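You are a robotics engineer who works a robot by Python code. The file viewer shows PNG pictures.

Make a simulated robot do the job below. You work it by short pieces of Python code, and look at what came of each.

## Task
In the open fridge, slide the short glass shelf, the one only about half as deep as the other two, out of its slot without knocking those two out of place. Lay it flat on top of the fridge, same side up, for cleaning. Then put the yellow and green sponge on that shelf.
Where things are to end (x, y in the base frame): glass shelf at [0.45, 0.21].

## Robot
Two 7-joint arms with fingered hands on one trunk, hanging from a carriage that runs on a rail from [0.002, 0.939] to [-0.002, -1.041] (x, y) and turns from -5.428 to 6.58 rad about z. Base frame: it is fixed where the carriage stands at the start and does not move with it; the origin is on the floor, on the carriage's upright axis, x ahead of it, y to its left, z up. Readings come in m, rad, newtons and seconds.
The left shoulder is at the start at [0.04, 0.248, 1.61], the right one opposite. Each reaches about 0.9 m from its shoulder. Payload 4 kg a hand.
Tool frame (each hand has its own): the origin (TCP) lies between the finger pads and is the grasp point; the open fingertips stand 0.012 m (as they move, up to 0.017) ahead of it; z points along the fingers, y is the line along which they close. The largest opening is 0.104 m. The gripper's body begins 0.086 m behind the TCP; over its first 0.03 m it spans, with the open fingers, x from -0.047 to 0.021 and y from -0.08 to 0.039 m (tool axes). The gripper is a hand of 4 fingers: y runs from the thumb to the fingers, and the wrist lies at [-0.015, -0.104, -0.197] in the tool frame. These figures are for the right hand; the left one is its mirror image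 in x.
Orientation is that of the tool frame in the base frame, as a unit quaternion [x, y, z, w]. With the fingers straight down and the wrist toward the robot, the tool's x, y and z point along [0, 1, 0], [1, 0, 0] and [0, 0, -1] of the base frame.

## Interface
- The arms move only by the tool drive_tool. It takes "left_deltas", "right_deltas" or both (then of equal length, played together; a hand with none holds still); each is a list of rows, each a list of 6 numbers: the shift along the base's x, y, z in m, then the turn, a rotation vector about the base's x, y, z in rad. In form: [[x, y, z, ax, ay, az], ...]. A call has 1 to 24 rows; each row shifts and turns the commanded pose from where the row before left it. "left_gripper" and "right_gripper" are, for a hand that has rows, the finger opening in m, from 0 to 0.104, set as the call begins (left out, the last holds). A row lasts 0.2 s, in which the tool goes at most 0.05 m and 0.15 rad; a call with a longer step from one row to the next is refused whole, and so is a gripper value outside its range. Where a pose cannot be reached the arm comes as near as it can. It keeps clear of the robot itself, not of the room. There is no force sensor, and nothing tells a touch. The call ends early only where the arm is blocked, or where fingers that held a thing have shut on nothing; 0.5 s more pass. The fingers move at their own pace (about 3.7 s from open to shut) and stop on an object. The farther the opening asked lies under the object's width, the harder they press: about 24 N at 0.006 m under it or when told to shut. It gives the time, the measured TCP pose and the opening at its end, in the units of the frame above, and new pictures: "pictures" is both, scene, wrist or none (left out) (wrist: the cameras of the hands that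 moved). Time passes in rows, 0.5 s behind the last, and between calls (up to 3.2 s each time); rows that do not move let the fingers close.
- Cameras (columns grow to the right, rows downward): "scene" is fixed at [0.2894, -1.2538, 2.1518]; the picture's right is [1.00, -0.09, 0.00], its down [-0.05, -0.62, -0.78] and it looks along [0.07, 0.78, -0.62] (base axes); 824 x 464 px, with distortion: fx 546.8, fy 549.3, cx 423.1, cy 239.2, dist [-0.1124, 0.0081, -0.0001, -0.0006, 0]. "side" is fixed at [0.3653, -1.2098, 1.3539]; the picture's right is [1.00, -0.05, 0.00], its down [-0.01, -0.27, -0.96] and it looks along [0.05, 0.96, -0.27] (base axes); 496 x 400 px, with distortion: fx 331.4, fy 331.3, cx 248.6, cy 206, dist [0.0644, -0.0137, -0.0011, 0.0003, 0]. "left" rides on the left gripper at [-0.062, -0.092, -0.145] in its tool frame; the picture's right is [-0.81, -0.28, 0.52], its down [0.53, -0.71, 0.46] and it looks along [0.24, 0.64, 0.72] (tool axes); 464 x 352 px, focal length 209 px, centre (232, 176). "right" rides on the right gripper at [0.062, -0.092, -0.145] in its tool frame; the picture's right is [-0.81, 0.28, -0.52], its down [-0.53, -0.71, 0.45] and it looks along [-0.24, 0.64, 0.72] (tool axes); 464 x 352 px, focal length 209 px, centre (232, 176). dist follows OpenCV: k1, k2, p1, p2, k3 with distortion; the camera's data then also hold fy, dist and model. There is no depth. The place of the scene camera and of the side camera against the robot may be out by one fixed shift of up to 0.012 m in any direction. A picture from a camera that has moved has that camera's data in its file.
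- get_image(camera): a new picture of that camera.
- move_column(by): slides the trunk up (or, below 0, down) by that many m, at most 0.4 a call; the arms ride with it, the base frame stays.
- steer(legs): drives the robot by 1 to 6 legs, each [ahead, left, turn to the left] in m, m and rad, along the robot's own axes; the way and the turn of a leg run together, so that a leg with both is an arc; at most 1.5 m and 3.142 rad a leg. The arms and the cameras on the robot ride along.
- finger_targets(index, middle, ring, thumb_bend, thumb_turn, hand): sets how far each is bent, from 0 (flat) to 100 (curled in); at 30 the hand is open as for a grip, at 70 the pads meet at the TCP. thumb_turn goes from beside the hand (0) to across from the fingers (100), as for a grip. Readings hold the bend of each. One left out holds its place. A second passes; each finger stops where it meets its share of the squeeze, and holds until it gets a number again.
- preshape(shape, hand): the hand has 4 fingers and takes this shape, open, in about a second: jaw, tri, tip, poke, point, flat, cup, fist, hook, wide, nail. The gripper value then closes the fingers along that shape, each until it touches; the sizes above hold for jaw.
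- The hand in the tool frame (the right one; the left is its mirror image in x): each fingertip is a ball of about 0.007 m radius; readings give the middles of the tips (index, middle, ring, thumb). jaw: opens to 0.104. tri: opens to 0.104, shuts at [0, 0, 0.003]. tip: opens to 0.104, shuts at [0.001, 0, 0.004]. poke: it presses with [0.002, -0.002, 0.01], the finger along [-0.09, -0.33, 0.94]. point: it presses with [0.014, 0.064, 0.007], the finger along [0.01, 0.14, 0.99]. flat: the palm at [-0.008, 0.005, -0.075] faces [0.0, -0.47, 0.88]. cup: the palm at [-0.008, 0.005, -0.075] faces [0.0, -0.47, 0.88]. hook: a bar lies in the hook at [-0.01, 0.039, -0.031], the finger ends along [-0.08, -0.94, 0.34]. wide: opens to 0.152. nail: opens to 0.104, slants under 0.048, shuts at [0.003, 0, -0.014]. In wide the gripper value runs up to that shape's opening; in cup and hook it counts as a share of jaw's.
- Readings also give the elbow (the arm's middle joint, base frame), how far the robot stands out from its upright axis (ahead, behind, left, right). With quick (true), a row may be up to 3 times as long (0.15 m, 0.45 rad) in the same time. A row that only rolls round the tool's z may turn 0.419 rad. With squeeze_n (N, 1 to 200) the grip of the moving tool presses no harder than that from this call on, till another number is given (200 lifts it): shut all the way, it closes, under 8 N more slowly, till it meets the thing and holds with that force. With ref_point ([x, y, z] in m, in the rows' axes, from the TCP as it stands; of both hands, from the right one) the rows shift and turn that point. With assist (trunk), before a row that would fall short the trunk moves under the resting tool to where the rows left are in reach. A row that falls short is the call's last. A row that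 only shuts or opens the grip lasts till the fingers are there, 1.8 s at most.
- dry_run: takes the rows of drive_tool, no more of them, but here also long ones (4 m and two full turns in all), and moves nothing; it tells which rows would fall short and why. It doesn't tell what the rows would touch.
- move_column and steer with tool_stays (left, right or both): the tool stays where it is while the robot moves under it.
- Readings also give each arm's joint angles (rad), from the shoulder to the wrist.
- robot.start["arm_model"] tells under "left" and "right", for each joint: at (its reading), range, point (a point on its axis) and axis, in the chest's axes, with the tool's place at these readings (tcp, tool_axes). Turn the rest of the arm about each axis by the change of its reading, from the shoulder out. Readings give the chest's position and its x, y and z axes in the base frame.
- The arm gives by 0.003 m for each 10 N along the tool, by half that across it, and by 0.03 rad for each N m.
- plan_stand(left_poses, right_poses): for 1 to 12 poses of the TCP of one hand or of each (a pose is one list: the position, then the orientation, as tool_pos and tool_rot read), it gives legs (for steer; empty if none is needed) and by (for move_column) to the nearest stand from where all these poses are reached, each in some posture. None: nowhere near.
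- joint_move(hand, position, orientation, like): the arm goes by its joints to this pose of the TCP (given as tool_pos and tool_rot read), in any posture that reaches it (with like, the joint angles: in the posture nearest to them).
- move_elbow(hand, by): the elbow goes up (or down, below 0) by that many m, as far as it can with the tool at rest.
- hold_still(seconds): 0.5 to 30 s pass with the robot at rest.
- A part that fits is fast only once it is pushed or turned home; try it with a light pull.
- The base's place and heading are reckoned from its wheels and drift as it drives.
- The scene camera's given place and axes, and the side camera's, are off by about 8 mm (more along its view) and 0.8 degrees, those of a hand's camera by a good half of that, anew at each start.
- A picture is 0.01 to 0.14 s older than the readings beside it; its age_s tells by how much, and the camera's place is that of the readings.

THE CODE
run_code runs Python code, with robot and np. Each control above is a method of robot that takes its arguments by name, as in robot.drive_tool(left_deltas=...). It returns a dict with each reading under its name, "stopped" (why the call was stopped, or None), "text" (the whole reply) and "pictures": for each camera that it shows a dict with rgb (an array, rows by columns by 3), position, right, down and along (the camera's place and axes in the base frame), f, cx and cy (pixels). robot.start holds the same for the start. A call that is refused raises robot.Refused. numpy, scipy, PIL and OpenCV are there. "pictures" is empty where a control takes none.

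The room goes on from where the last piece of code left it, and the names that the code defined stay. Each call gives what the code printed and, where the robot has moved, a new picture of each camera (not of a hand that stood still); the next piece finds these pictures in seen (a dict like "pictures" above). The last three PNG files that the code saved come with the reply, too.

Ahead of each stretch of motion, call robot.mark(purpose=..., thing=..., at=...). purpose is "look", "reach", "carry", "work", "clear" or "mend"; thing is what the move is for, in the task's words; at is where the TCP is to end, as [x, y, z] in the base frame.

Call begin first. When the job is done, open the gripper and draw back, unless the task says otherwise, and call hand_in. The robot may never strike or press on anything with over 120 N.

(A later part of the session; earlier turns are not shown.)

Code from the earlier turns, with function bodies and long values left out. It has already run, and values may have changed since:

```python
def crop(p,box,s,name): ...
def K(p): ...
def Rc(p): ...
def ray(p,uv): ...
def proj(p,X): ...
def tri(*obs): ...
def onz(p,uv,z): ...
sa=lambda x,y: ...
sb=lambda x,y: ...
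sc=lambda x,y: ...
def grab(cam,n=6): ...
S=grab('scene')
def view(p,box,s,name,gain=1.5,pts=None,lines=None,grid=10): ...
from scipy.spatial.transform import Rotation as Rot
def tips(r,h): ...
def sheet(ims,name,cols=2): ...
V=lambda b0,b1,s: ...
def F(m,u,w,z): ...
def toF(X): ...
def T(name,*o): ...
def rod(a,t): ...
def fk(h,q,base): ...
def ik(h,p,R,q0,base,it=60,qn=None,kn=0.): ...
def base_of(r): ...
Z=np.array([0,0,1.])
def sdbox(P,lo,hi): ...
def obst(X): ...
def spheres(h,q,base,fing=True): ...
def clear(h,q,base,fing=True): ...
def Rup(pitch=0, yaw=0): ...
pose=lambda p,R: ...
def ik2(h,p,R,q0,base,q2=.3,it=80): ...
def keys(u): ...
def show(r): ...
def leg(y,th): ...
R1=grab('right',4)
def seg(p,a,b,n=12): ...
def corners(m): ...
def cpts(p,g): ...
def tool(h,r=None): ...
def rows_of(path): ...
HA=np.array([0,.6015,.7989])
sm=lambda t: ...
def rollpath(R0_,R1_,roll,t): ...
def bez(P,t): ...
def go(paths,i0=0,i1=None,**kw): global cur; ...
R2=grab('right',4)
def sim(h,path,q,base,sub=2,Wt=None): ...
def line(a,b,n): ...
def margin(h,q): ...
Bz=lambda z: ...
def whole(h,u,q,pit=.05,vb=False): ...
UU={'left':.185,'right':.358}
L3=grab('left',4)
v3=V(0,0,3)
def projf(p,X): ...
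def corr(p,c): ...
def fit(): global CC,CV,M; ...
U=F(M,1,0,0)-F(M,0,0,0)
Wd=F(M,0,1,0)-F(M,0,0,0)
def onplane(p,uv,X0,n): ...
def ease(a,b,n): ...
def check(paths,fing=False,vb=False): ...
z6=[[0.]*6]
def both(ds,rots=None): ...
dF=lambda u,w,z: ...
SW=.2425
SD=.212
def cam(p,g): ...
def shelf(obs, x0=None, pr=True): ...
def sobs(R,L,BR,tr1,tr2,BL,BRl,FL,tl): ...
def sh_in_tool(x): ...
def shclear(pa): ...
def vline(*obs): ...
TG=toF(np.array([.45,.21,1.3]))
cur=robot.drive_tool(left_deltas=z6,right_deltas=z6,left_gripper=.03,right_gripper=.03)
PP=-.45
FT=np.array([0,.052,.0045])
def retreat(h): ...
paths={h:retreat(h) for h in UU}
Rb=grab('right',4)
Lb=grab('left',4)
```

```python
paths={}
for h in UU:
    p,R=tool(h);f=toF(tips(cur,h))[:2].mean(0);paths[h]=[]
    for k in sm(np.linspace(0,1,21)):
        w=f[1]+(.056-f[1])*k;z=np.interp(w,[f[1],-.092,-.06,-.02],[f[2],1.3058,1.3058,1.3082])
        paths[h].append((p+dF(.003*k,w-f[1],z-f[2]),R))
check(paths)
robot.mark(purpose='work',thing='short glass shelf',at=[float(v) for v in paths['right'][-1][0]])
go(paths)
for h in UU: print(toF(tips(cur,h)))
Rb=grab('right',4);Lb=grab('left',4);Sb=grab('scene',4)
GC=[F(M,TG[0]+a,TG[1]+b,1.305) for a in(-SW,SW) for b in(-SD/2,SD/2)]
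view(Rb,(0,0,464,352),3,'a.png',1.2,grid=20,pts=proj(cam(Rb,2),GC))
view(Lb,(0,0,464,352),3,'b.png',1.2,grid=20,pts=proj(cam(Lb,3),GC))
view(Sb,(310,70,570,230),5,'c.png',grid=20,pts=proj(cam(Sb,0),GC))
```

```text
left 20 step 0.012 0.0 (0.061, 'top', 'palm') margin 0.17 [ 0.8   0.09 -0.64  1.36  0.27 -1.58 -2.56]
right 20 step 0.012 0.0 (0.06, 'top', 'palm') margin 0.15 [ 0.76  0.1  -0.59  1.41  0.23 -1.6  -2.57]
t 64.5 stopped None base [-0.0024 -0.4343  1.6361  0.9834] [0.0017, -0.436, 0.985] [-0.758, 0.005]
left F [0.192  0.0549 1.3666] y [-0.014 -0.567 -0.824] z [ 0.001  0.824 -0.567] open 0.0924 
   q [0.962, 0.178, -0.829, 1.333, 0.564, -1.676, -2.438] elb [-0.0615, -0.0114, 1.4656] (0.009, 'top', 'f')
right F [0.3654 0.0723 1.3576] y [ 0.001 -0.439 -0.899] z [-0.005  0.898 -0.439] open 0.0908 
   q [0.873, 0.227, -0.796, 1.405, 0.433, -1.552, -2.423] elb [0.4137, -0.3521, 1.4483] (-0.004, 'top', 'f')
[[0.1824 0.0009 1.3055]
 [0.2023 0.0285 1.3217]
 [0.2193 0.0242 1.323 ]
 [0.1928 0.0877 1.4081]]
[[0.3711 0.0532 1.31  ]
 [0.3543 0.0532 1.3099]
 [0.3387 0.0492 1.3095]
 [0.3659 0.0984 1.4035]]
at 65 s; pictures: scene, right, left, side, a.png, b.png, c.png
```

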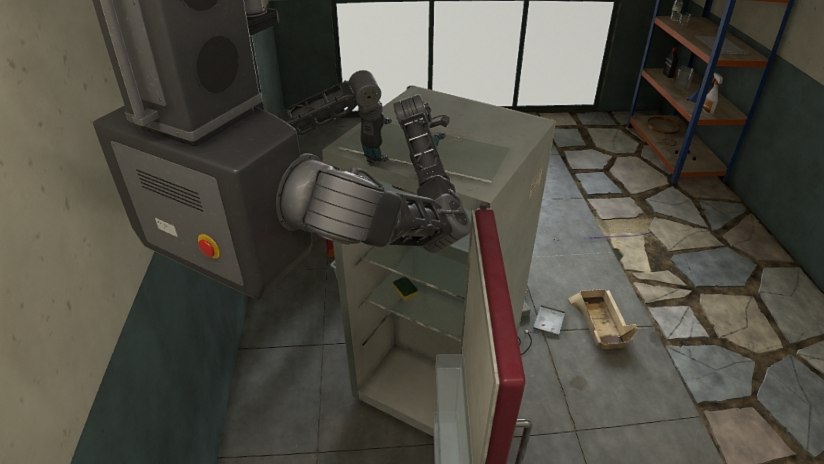

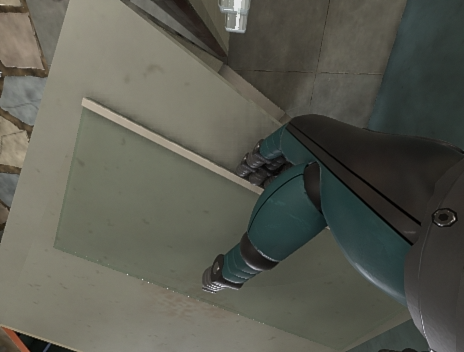

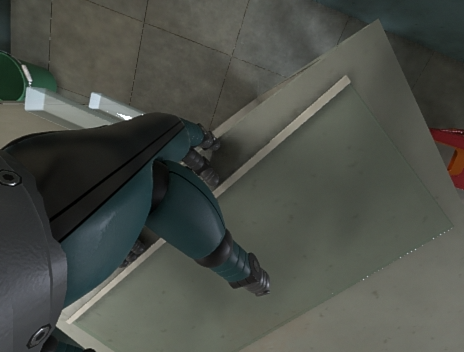

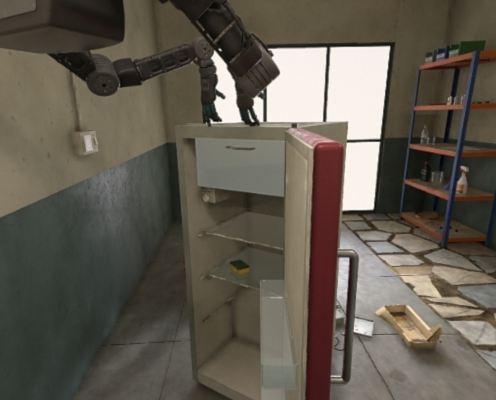

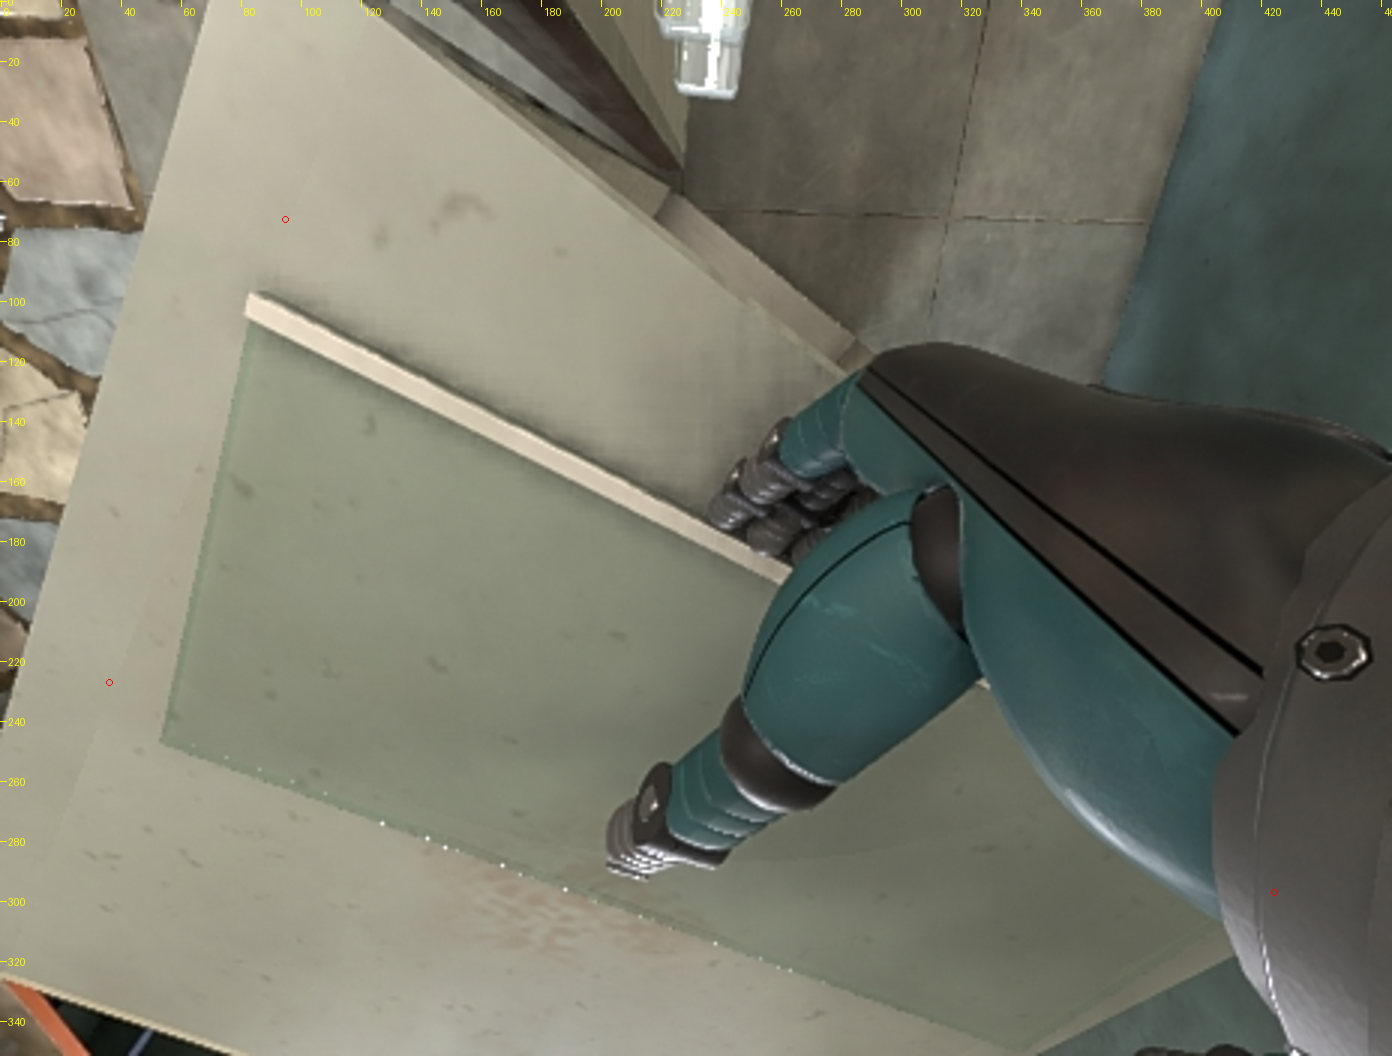

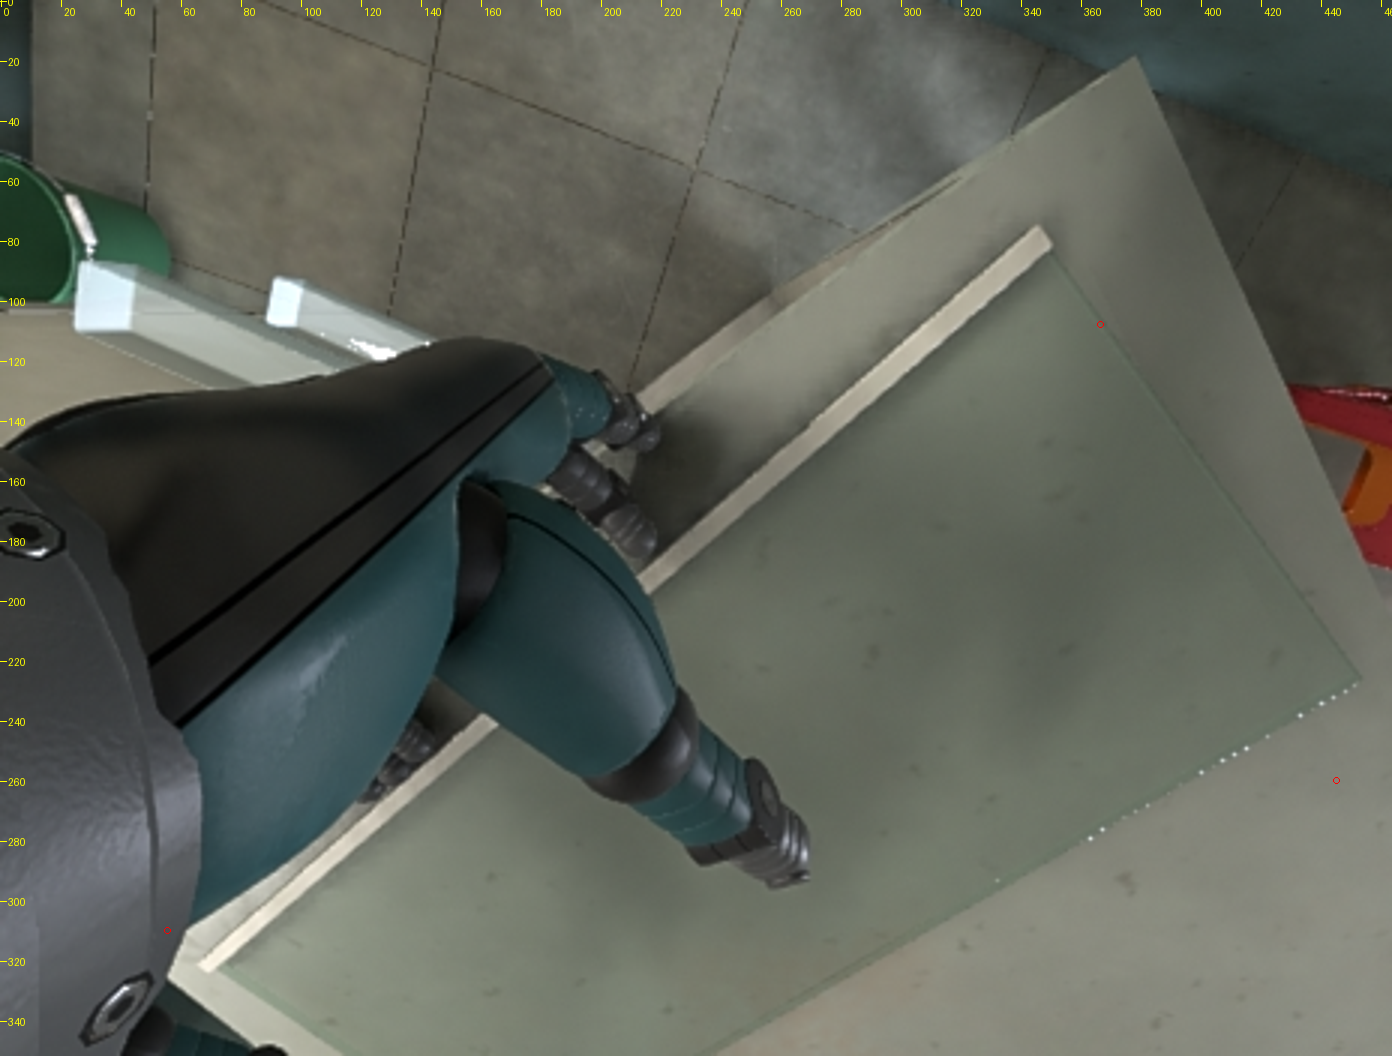

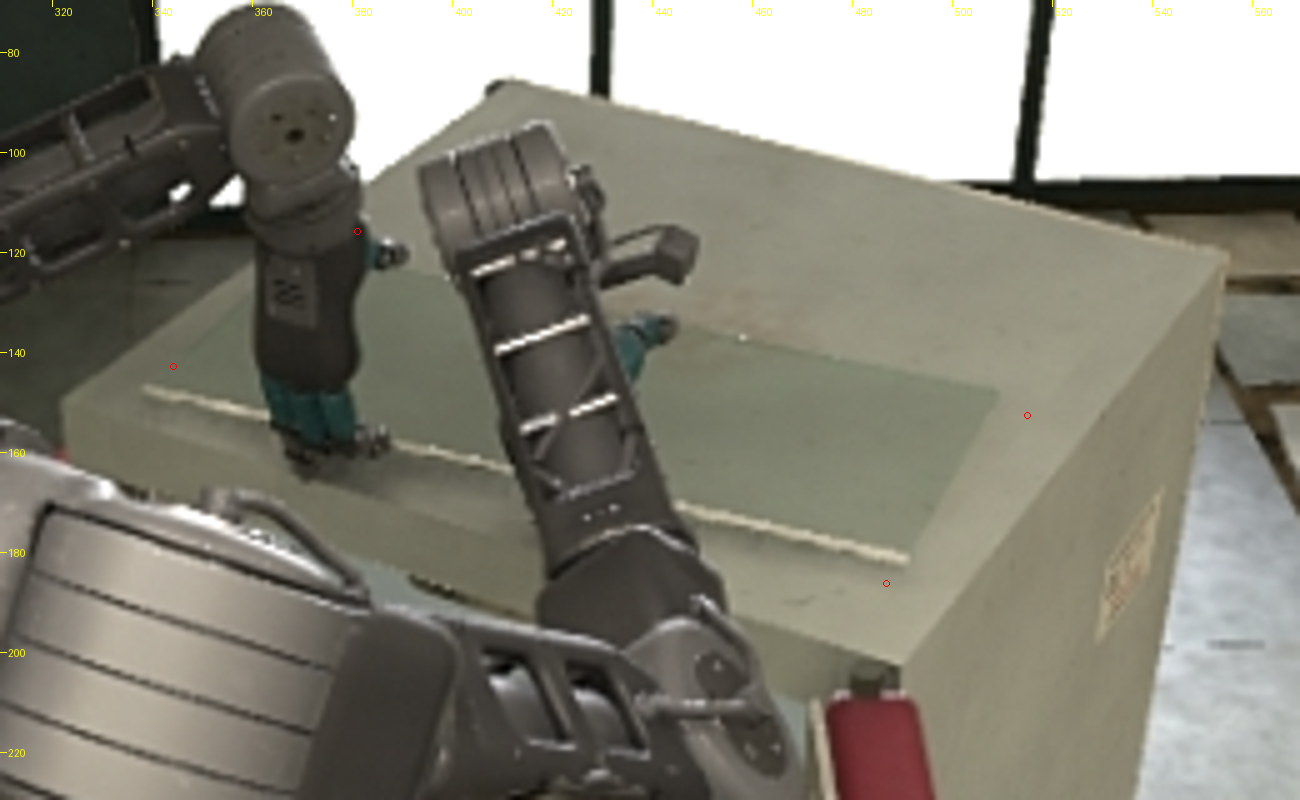

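```python
r,l,s=cam(Rb,2),cam(Lb,3),cam(Sb,0);s4=V(310,70,5)
for n,c,uv in[('FR',r,v3(253,291)),('BR',r,v3(161,739)),('BL',r,v3(1018,1049)),('FL',l,v3(1039,226)),('BL',l,v3(1361,679)),('FR',l,v3(198,964)),('FL',s,s4(142,390)),('FR',s,s4(907,564)),('BR',s,s4(1001,391))]:
    X=onz(c,uv,1.306);print(n,X,toF(X))
print(TG,cur['left_bend'])
```

```text
FR [0.6036 0.0043 1.306 ] [0.5268 0.0852 1.306 ]
BR [0.6981 0.1888 1.306 ] [0.4995 0.2907 1.306 ]
BL [0.2746 0.4076 1.306 ] [0.0268 0.2296 1.306 ]
FL [0.1715 0.2285 1.306 ] [0.0439 0.0237 1.306 ]
BL [0.2693 0.4133 1.306 ] [0.0192 0.2313 1.306 ]
FR [0.6053 0.0021 1.306 ] [0.5295 0.0844 1.306 ]
FL [0.172  0.2309 1.306 ] [0.043  0.0259 1.306 ]
FR [0.6042 0.0016 1.306 ] [0.5289 0.0833 1.306 ]
BR [0.6999 0.1885 1.306 ] [0.5012 0.2915 1.306 ]
[0.2835 0.1669 1.3   ] [14.0, 35.0, 35.0, 34.0, 97.0]
at 65 s; pictures: none, as the robot has not moved
```

```python
d=robot.dry_run(left_deltas=z6);k=[k for k in d if k.startswith('left fingertips')][0]
cmd=toF(np.array(d[k]));print(cmd)
w0=cmd[1,1];z0=cmd[1,2]
robot.mark(purpose='mend',thing='short glass shelf',at=[float(v) for v in F(M,.115,.075,1.358)])
p,R=tool('left');bk=-.003-w0
ds=[dF(0,bk*k,0) for k in np.linspace(0,1,6)]
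ds+=[ds[-1]+bez([dF(0,0,0),dF(-.005,-.012,.012),dF(-.07,-.005,.012),dF(-.075,.012,1.314-z0)],k) for k in np.linspace(0,1,8)[1:]]
paths={'left':[(p+d_,R) for d_ in ds]};go(paths)
for h in UU: print(toF(tips(cur,h)),cur[h+'_bend'])
```

```text
[[0.1804 0.0312 1.288 ]
 [0.1991 0.0551 1.308 ]
 [0.2164 0.0512 1.309 ]
 [0.1881 0.1009 1.402 ]]
t 67.4 stopped None base [-0.0016 -0.4343  1.6364  0.9834] [0.0017, -0.4359, 0.985] [-0.758, 0.005]
left F [0.1129 0.0281 1.3644] y [ 0.001 -0.441 -0.898] z [ 0.005  0.898 -0.441] open 0.0911 
   q [0.796, 0.452, -0.789, 1.672, 0.557, -1.581, -2.414] elb [-0.1587, -0.0024, 1.4436] (0.002, 'top', 'f')
right F [0.3655 0.0744 1.3578] y [ 0.004 -0.436 -0.9  ] z [-0.003  0.9   -0.436] open 0.0908 
   q [0.871, 0.227, -0.798, 1.407, 0.429, -1.55, -2.421] elb [0.4137, -0.3521, 1.4483] (-0.005, 'top', 'f')
[[0.1072 0.009  1.3169]
 [0.1239 0.0085 1.3163]
 [0.141  0.0042 1.3172]
 [0.1129 0.0545 1.4102]] [36.0, 36.0, 35.0, 34.0, 98.0]
[[0.3714 0.0554 1.3101]
 [0.3546 0.0554 1.31  ]
 [0.339  0.0514 1.3096]
 [0.3659 0.1004 1.4038]] [35.0, 35.0, 35.0, 35.0, 98.0]
at 67 s; pictures: scene, left, side
```

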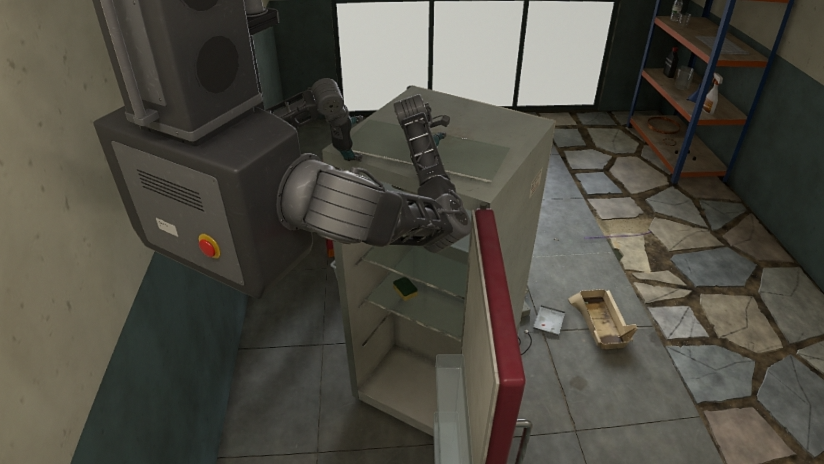

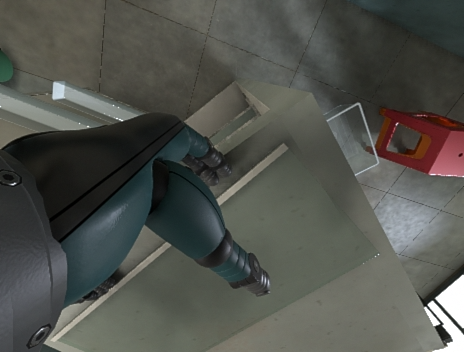

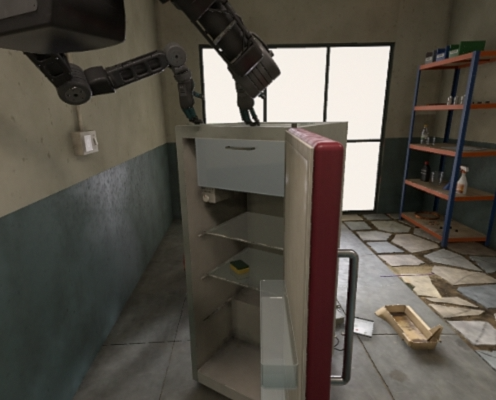

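```python
p,R=tool('left')
ds=[dF(0,0,0),dF(0,.003,-.003),dF(0,.008,-.0055)]+[dF(0,w,-.006) for w in(.015,.023,.031,.038,.043,.046,.0475)]
go({'left':[(p+d_,R) for d_ in ds]})
for h in UU: print(toF(tips(cur,h)),cur[h+'_bend'])
Rb=grab('right',4);Lb=grab('left',4);Sb=grab('scene',4)
view(Rb,(0,0,464,352),3,'a.png',1.2,grid=20,pts=proj(cam(Rb,2),GC))
view(Lb,(0,0,464,352),3,'b.png',1.2,grid=20,pts=proj(cam(Lb,3),GC))
view(Sb,(310,70,570,230),5,'c.png',grid=20,pts=proj(cam(Sb,0),GC))
```

```text
t 69.6 stopped None base [-0.0016 -0.4342  1.6369  0.9834] [0.0017, -0.4359, 0.985] [-0.758, 0.005]
left F [0.1122 0.0756 1.3566] y [ 0.    -0.448 -0.894] z [ 0.006  0.894 -0.448] open 0.0916 
   q [0.871, 0.365, -0.789, 1.449, 0.552, -1.508, -2.499] elb [-0.1249, 0.0013, 1.455] (-0.006, 'top', 'f')
right F [0.3654 0.0749 1.3575] y [ 0.003 -0.437 -0.9  ] z [-0.002  0.9   -0.437] open 0.0902 
   q [0.869, 0.227, -0.798, 1.405, 0.428, -1.546, -2.421] elb [0.4137, -0.3521, 1.4483] (-0.006, 'top', 'f')
[[0.1066 0.0562 1.3093]
 [0.1233 0.0556 1.3087]
 [0.1403 0.0513 1.3096]
 [0.1123 0.1023 1.4022]] [35.0, 36.0, 35.0, 34.0, 98.0]
[[0.3712 0.0559 1.3098]
 [0.355  0.0563 1.3105]
 [0.3388 0.052  1.3093]
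 [0.3658 0.1009 1.4035]] [35.0, 36.0, 35.0, 35.0, 98.0]
at 70 s; pictures: scene, left, side, a.png, b.png, c.png
```

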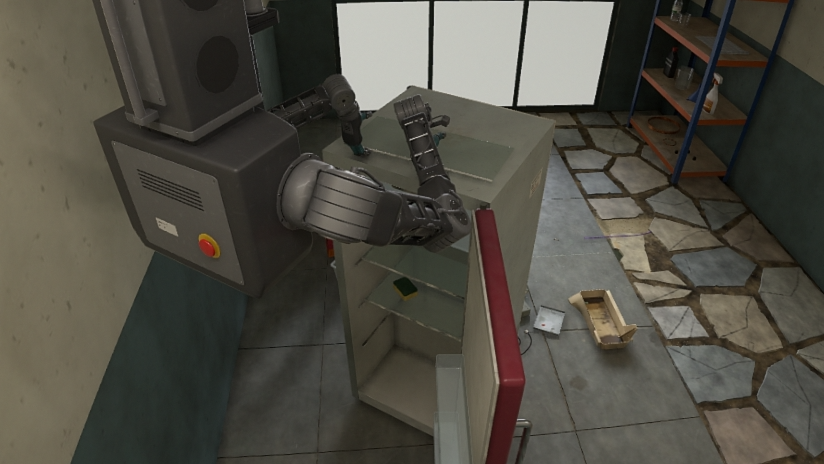

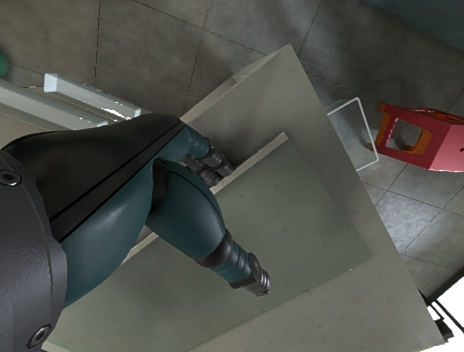

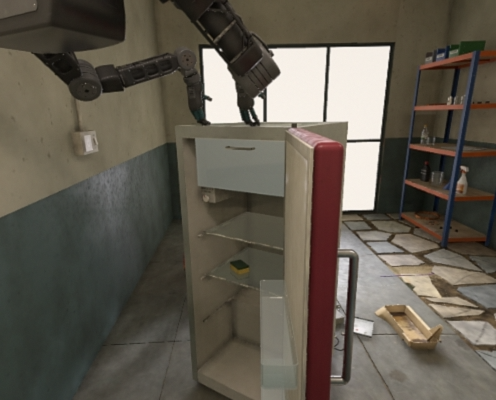

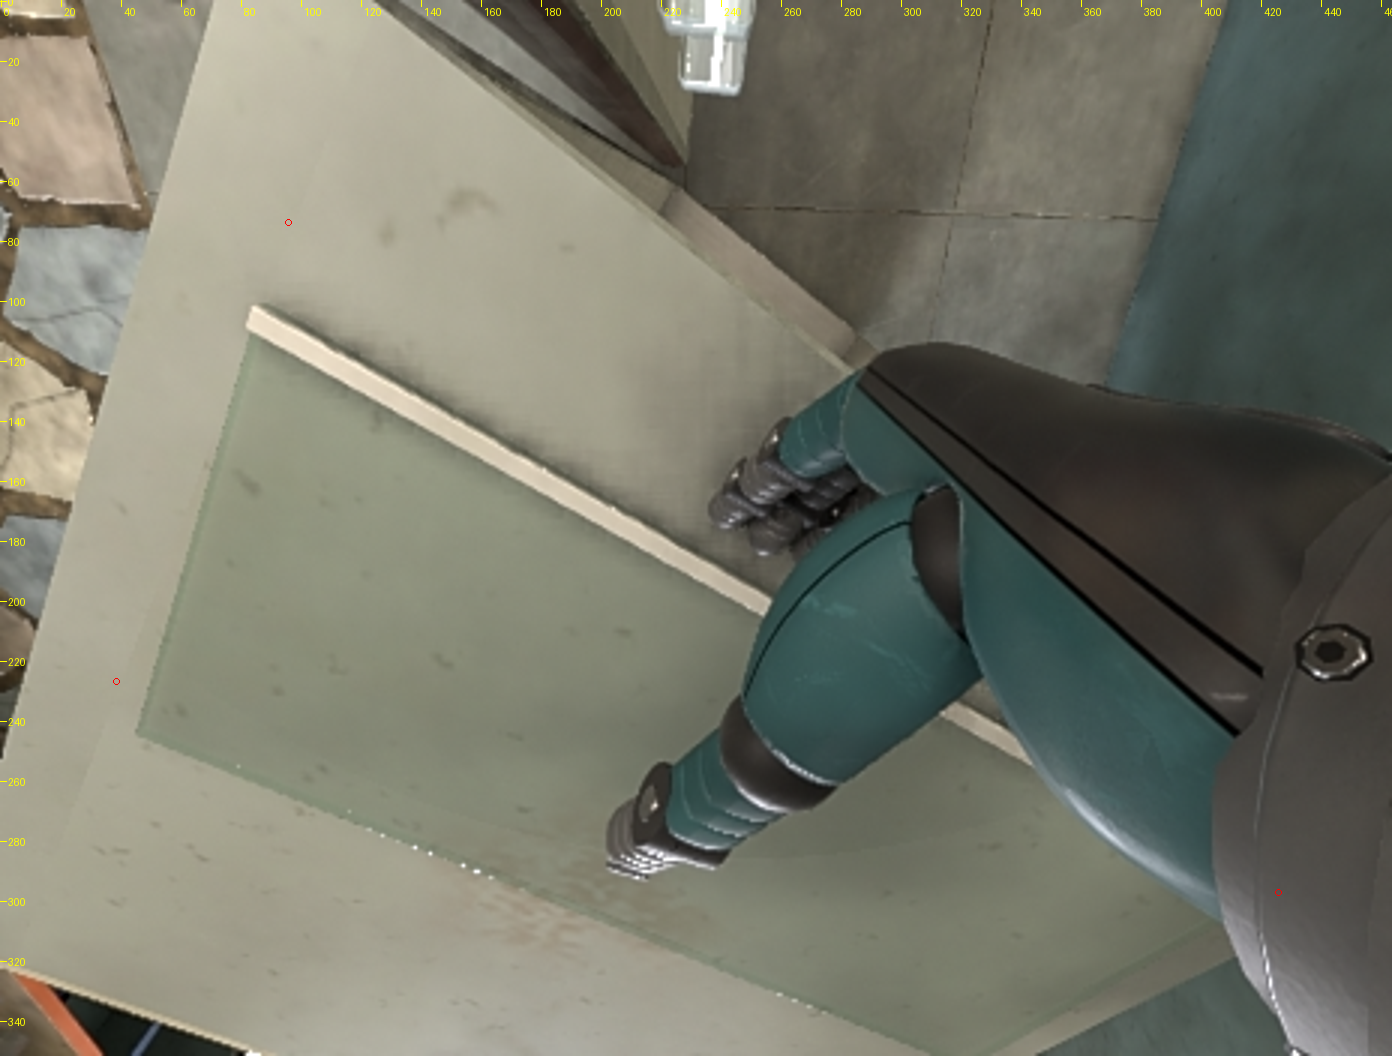

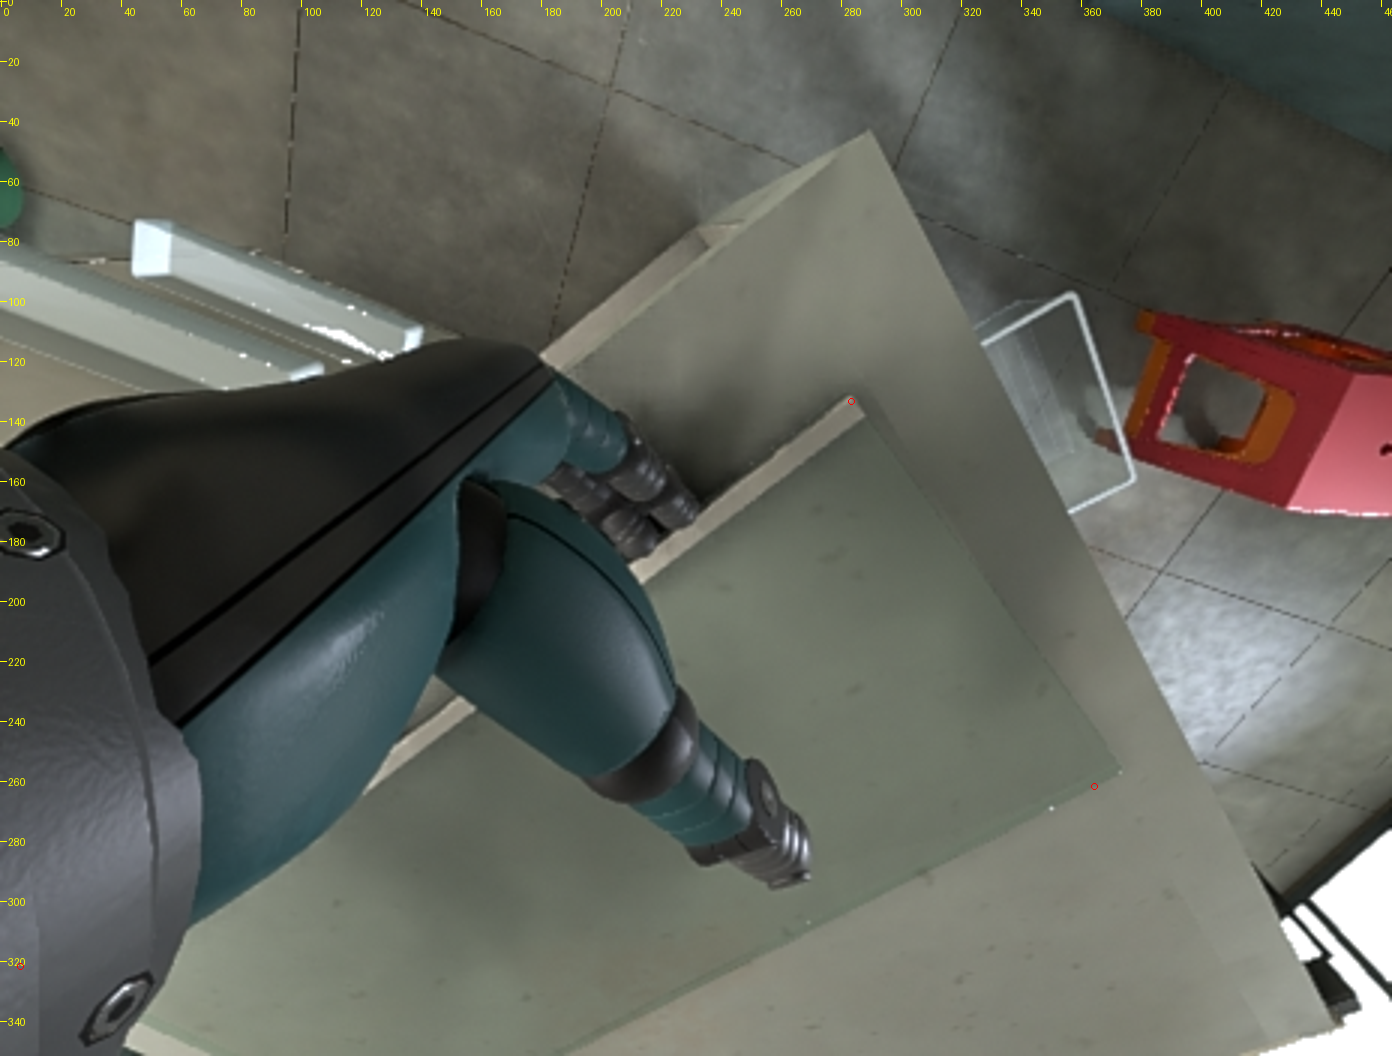

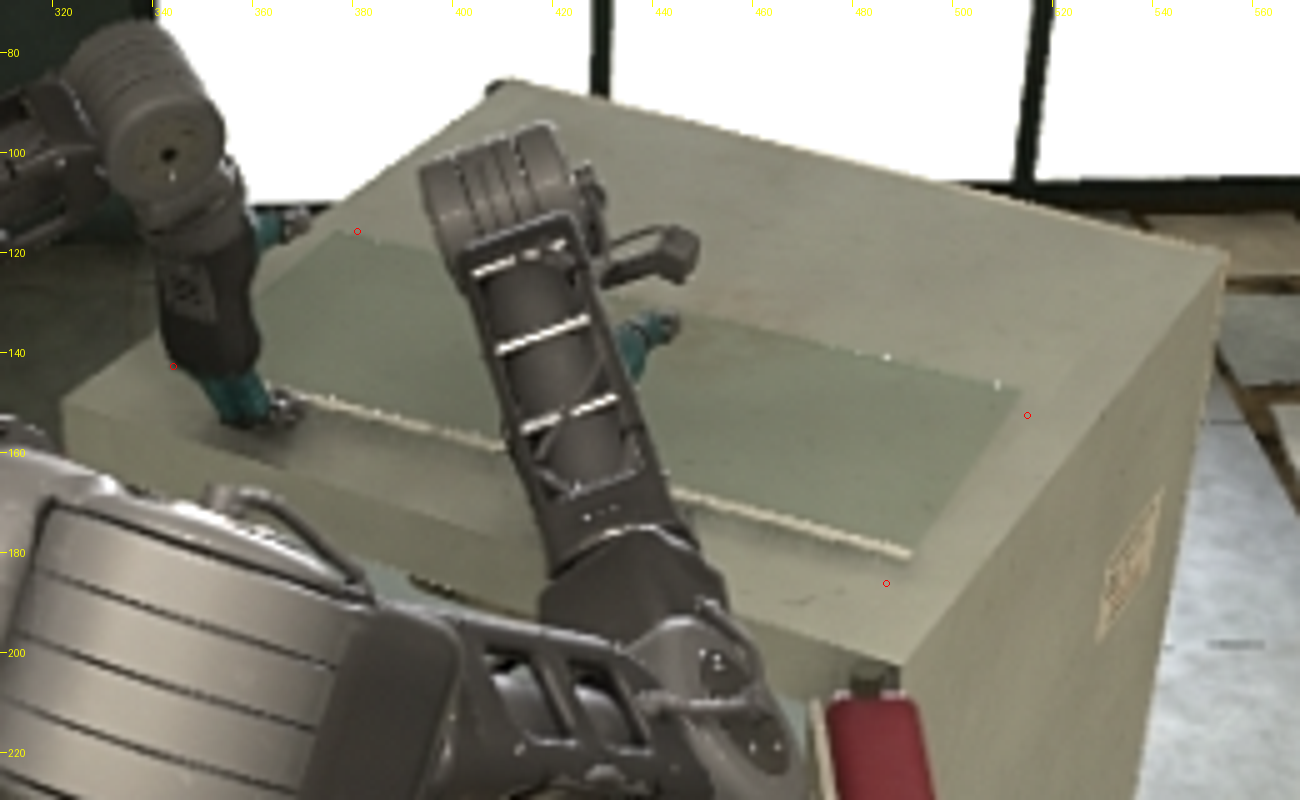

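```python
r,l,s=cam(Rb,2),cam(Lb,3),cam(Sb,0)
X=np.array([onz(c,uv,1.306) for c,uv in[(r,v3(254,304)),(r,v3(136,732)),(l,v3(850,394)),(l,v3(1123,772))]]);print(X,X.mean(0),toF(X))
ims=[view(L3,(265,180,340,245),8,None,1.8),view(R1,(140,100,215,165),8,None,2.2),view(R2,(180,75,255,140),8,None,2.2),view(S,(370,255,445,320),8,None,2.2)]
sheet(ims,'a.png')
```

```text
[[0.6051 0.0073 1.306 ]
 [0.711  0.1862 1.306 ]
 [0.1882 0.259  1.306 ]
 [0.2991 0.4407 1.306 ]] [0.4508 0.2233 1.306 ] [[0.5264 0.0885 1.306 ]
 [0.5116 0.2959 1.306 ]
 [0.0403 0.0583 1.306 ]
 [0.0281 0.2708 1.306 ]]
at 70 s; pictures: a.png
```

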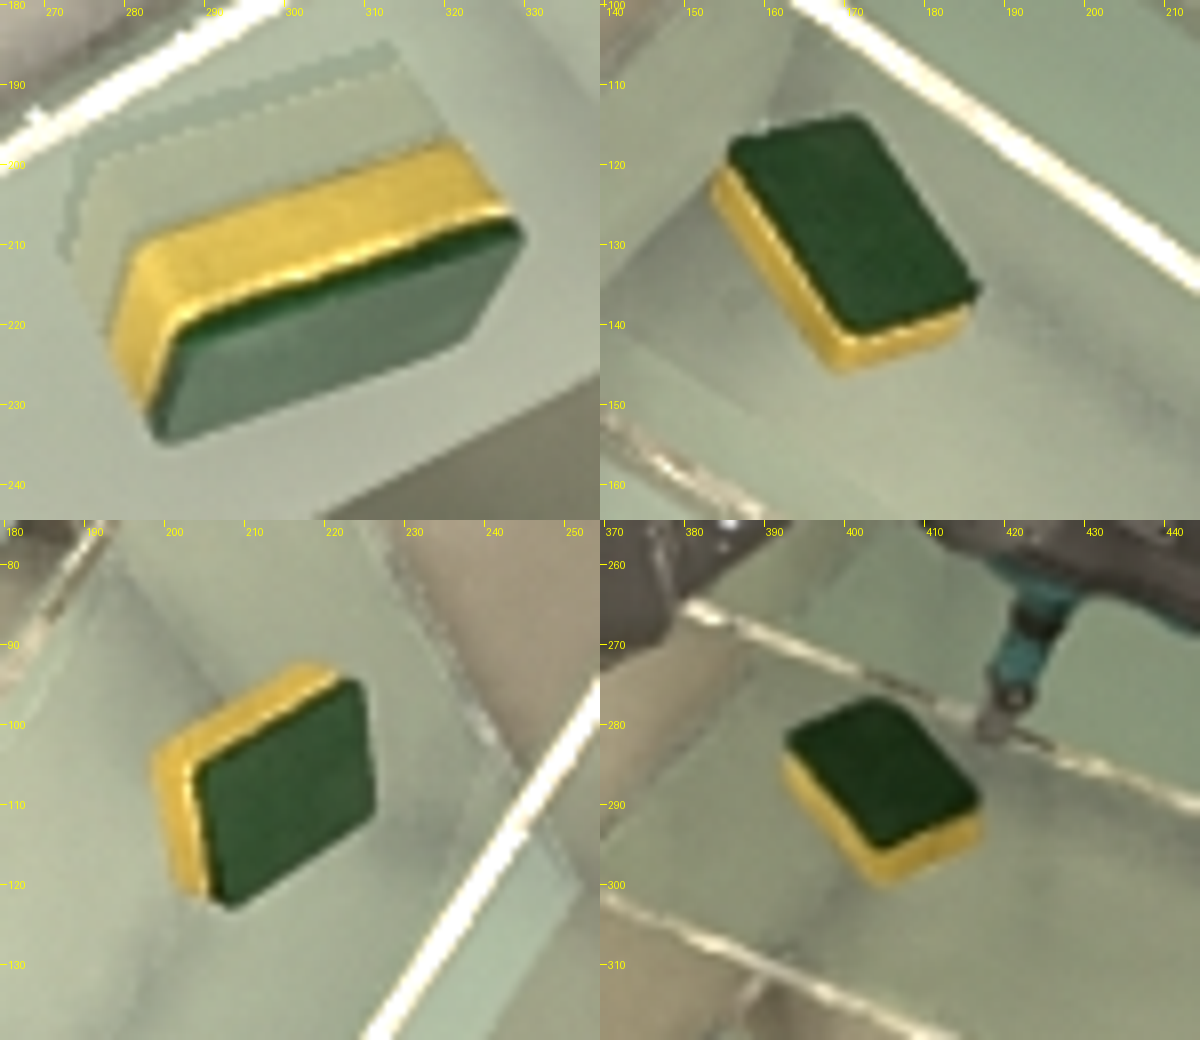

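```python
a=V(265,180,8);b_=lambda x,y:V(140,100,8)(x-600,y);c_=lambda x,y:V(180,75,8)(x,y-520)
SP=np.array([T(n,(CV['L3'],a(*p1)),(CV['R1'],b_(*p2)),(CV['R2'],c_(*p3))) for n,p1,p2,p3 in[('FL',(530,232),(724,140),(363,673)),('FR',(178,347),(855,335),(200,768)),('BR',(157,451),(988,292),(225,916)),('BL',(470,340),(860,110),(380,815))]])
f=toF(SP);SC=f.mean(0);LA=(f[1]-f[0]+f[2]-f[3])/2;SA=(f[3]-f[0]+f[2]-f[1])/2
print(SC,np.linalg.norm(LA),np.linalg.norm(SA),np.degrees(np.arctan2(LA[1],LA[0])),np.degrees(np.arctan2(SA[1],SA[0])))
nrm=dF(*SA)/np.linalg.norm(SA)
print('bottom',toF(onplane(CV['L3'],a(300,186),SP[0],nrm)))
SYAW=np.arctan2(LA[1],LA[0])
def Rdown(yaw,lean=0,pitch=0): # y along the sponge's short axis (inward); lean>0: wrist toward +u; pitch>0: wrist lower
    R=np.array([-U,Wd,-Z]).T;return rod(Z,yaw)@rod(U,pitch)@rod(Wd,lean)@R
def handsph(h,p,R):
    sg=1 if h=='right' else -1
    L=[([-.015,-.104,-.197],.055,'wrist'),([-.015,-.07,-.153],.04,'wr'),([-.012,-.035,-.125],.035,'palm'),([-.012,.01,-.095],.03,'palm'),([.062,-.092,-.145],.025,'cam')]
    X=np.array([p+R@(np.array(a)*[sg,1,1]) for a,_,_ in L]);r=np.array([a[1] for a in L]);o=obst(X)
    return min((round(float((d-r).min()),3),k,L[np.argmin(d-r)][2]) for k,d in o.items()),toF(X[0]).round(3)
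for h in UU:
  for lean in(0,.3,.5,.7):
    for pit in(0,.15,.25):
        R=Rdown(SYAW,lean,pit);p=F(M,SC[0],SC[1],.607);sg=1 if h=='right' else -1
        tz=[(p+R@(np.array(t)*[sg,1,1]))[2]-.585 for t in([.006,.04,.004],[-.011,.04,.004],[-.028,.04,0],[0,-.04,.003])]
        print(h,lean,pit,handsph(h,p,R),np.round(tz,3))
```

```text
FL [0.3276 0.3504 0.617 ] F [0.1029 0.2127 0.617 ] [0.0005, 0.0003, 0.0007]
FR [0.3694 0.2662 0.6174] F [0.1852 0.1673 0.6174] [0.0019, 0.0006, 0.0013]
BR [0.4273 0.2988 0.6155] F [0.2143 0.227  0.6155] [0.0008, 0.0003, 0.0008]
BL [0.3842 0.3839 0.6147] F [0.1304 0.2725 0.6147] [0.0011, 0.0012, 0.001]
[0.1582 0.2199 0.6161] 0.09469944561611753 0.06613830206468865 -28.683969851316327 64.68085422849106
bottom [0.1436 0.1924 0.5857]
left 0 0 ((-0.062, 's1', 'wrist'), array([0.095, 0.136, 0.804])) [0.018 0.018 0.022 0.019]
left 0 0.15 ((-0.044, 's1', 'wrist'), array([0.082, 0.111, 0.786])) [0.024 0.024 0.028 0.013]
left 0 0.25 ((-0.03, 's1', 'wrist'), array([0.073, 0.096, 0.772])) [0.028 0.028 0.032 0.009]
left 0.3 0 ((-0.058, 's1', 'wrist'), array([0.147, 0.108, 0.8  ])) [0.016 0.021 0.03  0.019]
left 0.3 0.15 ((-0.039, 's1', 'wrist'), array([0.134, 0.083, 0.782])) [0.022 0.027 0.036 0.013]
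left 0.3 0.25 ((-0.019, 's1', 'wrist'), array([0.125, 0.069, 0.768])) [0.026 0.031 0.04  0.009]
left 0.5 0 ((-0.045, 's1', 'wrist'), array([0.18 , 0.09 , 0.787])) [0.016 0.024 0.035 0.019]
left 0.5 0.15 ((-0.019, 's1', 'wrist'), array([0.167, 0.067, 0.77 ])) [0.022 0.03  0.041 0.013]
left 0.5 0.25 ((0.0, 's1', 'wrist'), array([0.16 , 0.053, 0.756])) [0.026 0.034 0.045 0.01 ]
left 0.7 0 ((-0.021, 's1', 'wrist'), array([0.21 , 0.073, 0.767])) [0.015 0.026 0.04  0.02 ]
left 0.7 0.15 ((0.005, 's1', 'wrist'), array([0.199, 0.053, 0.75 ])) [0.021 0.032 0.046 0.014]
left 0.7 0.25 ((0.023, 's1', 'wrist'), array([0.192, 0.041, 0.737])) [0.025 0.036 0.049 0.01 ]
right 0 0 ((-0.062, 's1', 'wrist'), array([0.121, 0.121, 0.804])) [0.018 0.018 0.022 0.019]
right 0 0.15 ((-0.044, 's1', 'wrist'), array([0.108, 0.097, 0.786])) [0.024 0.024 0.028 0.013]
right 0 0.25 ((-0.029, 's1', 'wrist'), array([0.1  , 0.082, 0.772])) [0.028 0.028 0.032 0.009]
right 0.3 0 ((-0.049, 's1', 'wrist'), array([0.172, 0.094, 0.791])) [0.02  0.015 0.014 0.019]
right 0.3 0.15 ((-0.024, 's1', 'wrist'), array([0.159, 0.071, 0.773])) [0.026 0.021 0.02  0.013]
right 0.3 0.25 ((-0.005, 's1', 'wrist'), array([0.152, 0.057, 0.759])) [0.03  0.025 0.024 0.009]
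right 0.5 0 ((-0.027, 's1', 'wrist'), array([0.203, 0.077, 0.773])) [0.021 0.013 0.009 0.019]
right 0.5 0.15 ((-0.001, 's1', 'wrist'), array([0.191, 0.056, 0.755])) [0.027 0.019 0.015 0.013]
right 0.5 0.25 ((0.017, 's1', 'wrist'), array([0.185, 0.044, 0.742])) [0.031 0.023 0.019 0.01 ]
right 0.7 0 ((0.001, 's1', 'wrist'), array([0.23 , 0.062, 0.748])) [0.023 0.012 0.004 0.02 ]
right 0.7 0.15 ((0.025, 's1', 'wrist'), array([0.22 , 0.045, 0.731])) [0.029 0.018 0.01  0.014]
right 0.7 0.25 ((0.042, 's1', 'wrist'), array([0.214, 0.034, 0.718])) [0.033 0.022 0.014 0.01 ]
at 70 s; pictures: none, as the robot has not moved
```

```python
SYAW=np.radians(-27.3);la=dF(np.cos(SYAW),np.sin(SYAW),0);sa_=dF(-np.sin(SYAW),np.cos(SYAW),0)
RG=Rdown(SYAW,.6,.15);PG=F(M,SC[0],SC[1],.608)+.004*la
def carry_to(pose_,b_from,b_to):
    R=rod(Z,b_to[3]-b_from[3]);return (R@(pose_[0]-b_from[:3])+b_to[:3],R@pose_[1])
def summ(n,h,Q,b,fing=True): print('  ',n,h,min(clear(h,q,b,fing) for q in Q),'m',min(margin(h,q) for q in Q),'q6',np.abs(Q[:,5]).min().round(2),Q[-1].round(2))
def plan(y,th,zc,pre=(.27,-.10,.67)):
    B=base_of(cur);B1=np.array([0,y,B[2],th]);B2=np.array([0,y,zc,th]);out={}
    PRE=(F(M,*pre),RG);e=carry_to(PRE,B2,B)
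    p0,Ra=tool('right');wr=np.array([-.015,-.104,-.197]);a=p0+Ra@wr;b=e[0]+e[1]@wr
    rl=min(np.linspace(2,5,300),key=lambda r:np.linalg.norm(Rot.from_matrix(e[1]@(Ra@rod(HA,r)).T).as_rotvec()))
    N=36;pr=[];pl=[];pl0,Rl0=tool('left')
    for t in np.linspace(0,1,N+1):
        s=np.clip((t-.14)/.86,0,1);R=rollpath(Ra,e[1],rl,s)
        pr.append((bez([a,a+dF(0,-.13,.05),a+dF(0,-.26,.03),b+dF(0,-.03,.1),b],t)-R@wr,R))
        k=sm(t*1.5);le=F(M,.06,-.17,1.15)
        pl.append((bez([pl0,pl0+dF(0,-.12,.06),pl0+dF(-.02,-.26,.02),le],k),line((pl0,Rl0),(le,Rup(-.15)),100)[int(k*100)][1]))
    out['a']={'right':pr,'left':pl};q={}
    for h in UU:
        Q=sim(h,out['a'][h],cur[h+'_joint angles'],B);summ('back',h,Q[3:],B);q[h]=Q[-1]
        print('   steer',min(clear(h,q[h],k) for k in np.linspace(B,B1,8)),'down',min(clear(h,q[h],k) for k in np.linspace(B1,B2,20)),toF(fk(h,q[h],B2)[0]))
    pin=[(bez([PRE[0],PG+.12*la-.12*Wd+.05*Z,PG+.13*la+.045*Z,PG+.07*la+.03*Z,PG],t),RG) for t in np.linspace(0,1,16)]
    Q=sim('right',pin,q['right'],B2);summ('in','right',Q,B2,False)
    Q=sim('right',pin[::-1],Q[-1],B2)
    s0=PRE[0]+(B1[2]-B2[2])*Z;PL=F(M,.275,.175,1.329)
    pup=[(bez([s0,s0+dF(-.04,0,.13),PL+dF(-.03,-.2,.09),PL+.06*Z,PL],t),RG) for t in np.linspace(0,1,16)]
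    Q=sim('right',pup,Q[-1],B1);summ('place','right',Q[:-2],B1);print('   roll',rl)
    return out
for c in[(-.34,1.2,1.05),(-.33,1.0,1.0),(-.30,.983,1.03)]:
    print(c);o=plan(*c)
```

```text
(-0.34, 1.2, 1.05)
   back left (0.001, 'top', 'f') m 0.22 q6 0.96 [ 0.06  0.81 -0.95  1.96 -0.26 -0.96 -1.85]
   steer (-0.033, 'wall', 'up') down (-0.033, 'wall', 'up') [-0.0838 -0.1491  0.5631]
   back right (0.008, 'top', 'f') m 0.02 q6 0.73 [-0.62 -0.38 -0.18  2.31 -0.42 -0.73  0.74]
   steer (0.036, 'top', 'f') down (0.036, 'top', 'f') [ 0.2704 -0.1001  0.6697]
   in right (0.008, 's1', 'cam') m 0.02 q6 0.53 [ 0.56 -0.33  0.2   0.95 -0.67 -0.53  1.08]
   place right (0.035, 'top', 'f') m 0.02 q6 0.73 [ 0.34 -0.26  0.12  1.78 -0.28 -1.1   0.69]
   roll 3.976588628762542
(-0.33, 1.0, 1.0)
   back left (0.001, 'top', 'f') m 0.22 q6 0.96 [ 0.06  0.81 -0.95  1.96 -0.26 -0.96 -1.85]
   steer (0.022, 'wall', 'up') down (0.022, 'wall', 'up') [-0.0054 -0.0871  0.5131]
   back right (0.008, 'top', 'f') m 0.02 q6 0.9 [-0.53 -0.38 -0.35  2.33 -0.43 -0.9   0.62]
   steer (0.04, 'top', 'f') down (0.037, 'top', 'f') [ 0.2709 -0.1009  0.6685]
   in right (0.009, 's1', 'cam') m 0.02 q6 0.61 [ 0.66 -0.38 -0.04  0.83 -0.61 -0.61  1.15]
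   place right (0.038, 'frz', 'th') m 0.02 q6 0.95 [ 0.4  -0.32 -0.06  1.61 -0.28 -1.05  0.72]
   roll 3.8260869565217392
(-0.3, 0.983, 1.03)
   back left (0.001, 'top', 'f') m 0.22 q6 0.96 [ 0.06  0.81 -0.95  1.96 -0.26 -0.96 -1.85]
   steer (0.026, 'wall', 'up') down (0.028, 'wall', 'up') [-0.0149 -0.0586  0.5431]
   back right (0.008, 'top', 'f') m 0.03 q6 0.78 [-0.64 -0.37 -0.31  2.33 -0.34 -0.78  0.56]
   steer (0.036, 'top', 'f') down (0.036, 'top', 'f') [ 0.27 -0.1   0.67]
   in right (0.009, 's1', 'cam') m 0.02 q6 0.57 [ 0.55 -0.38 -0.04  0.92 -0.6  -0.57  1.09]
   place right (0.036, 'top', 'f') m 0.02 q6 0.84 [ 0.33 -0.33 -0.06  1.71 -0.26 -1.08  0.67]
   roll 3.8060200668896322
at 70 s; pictures: none, as the robot has not moved
```

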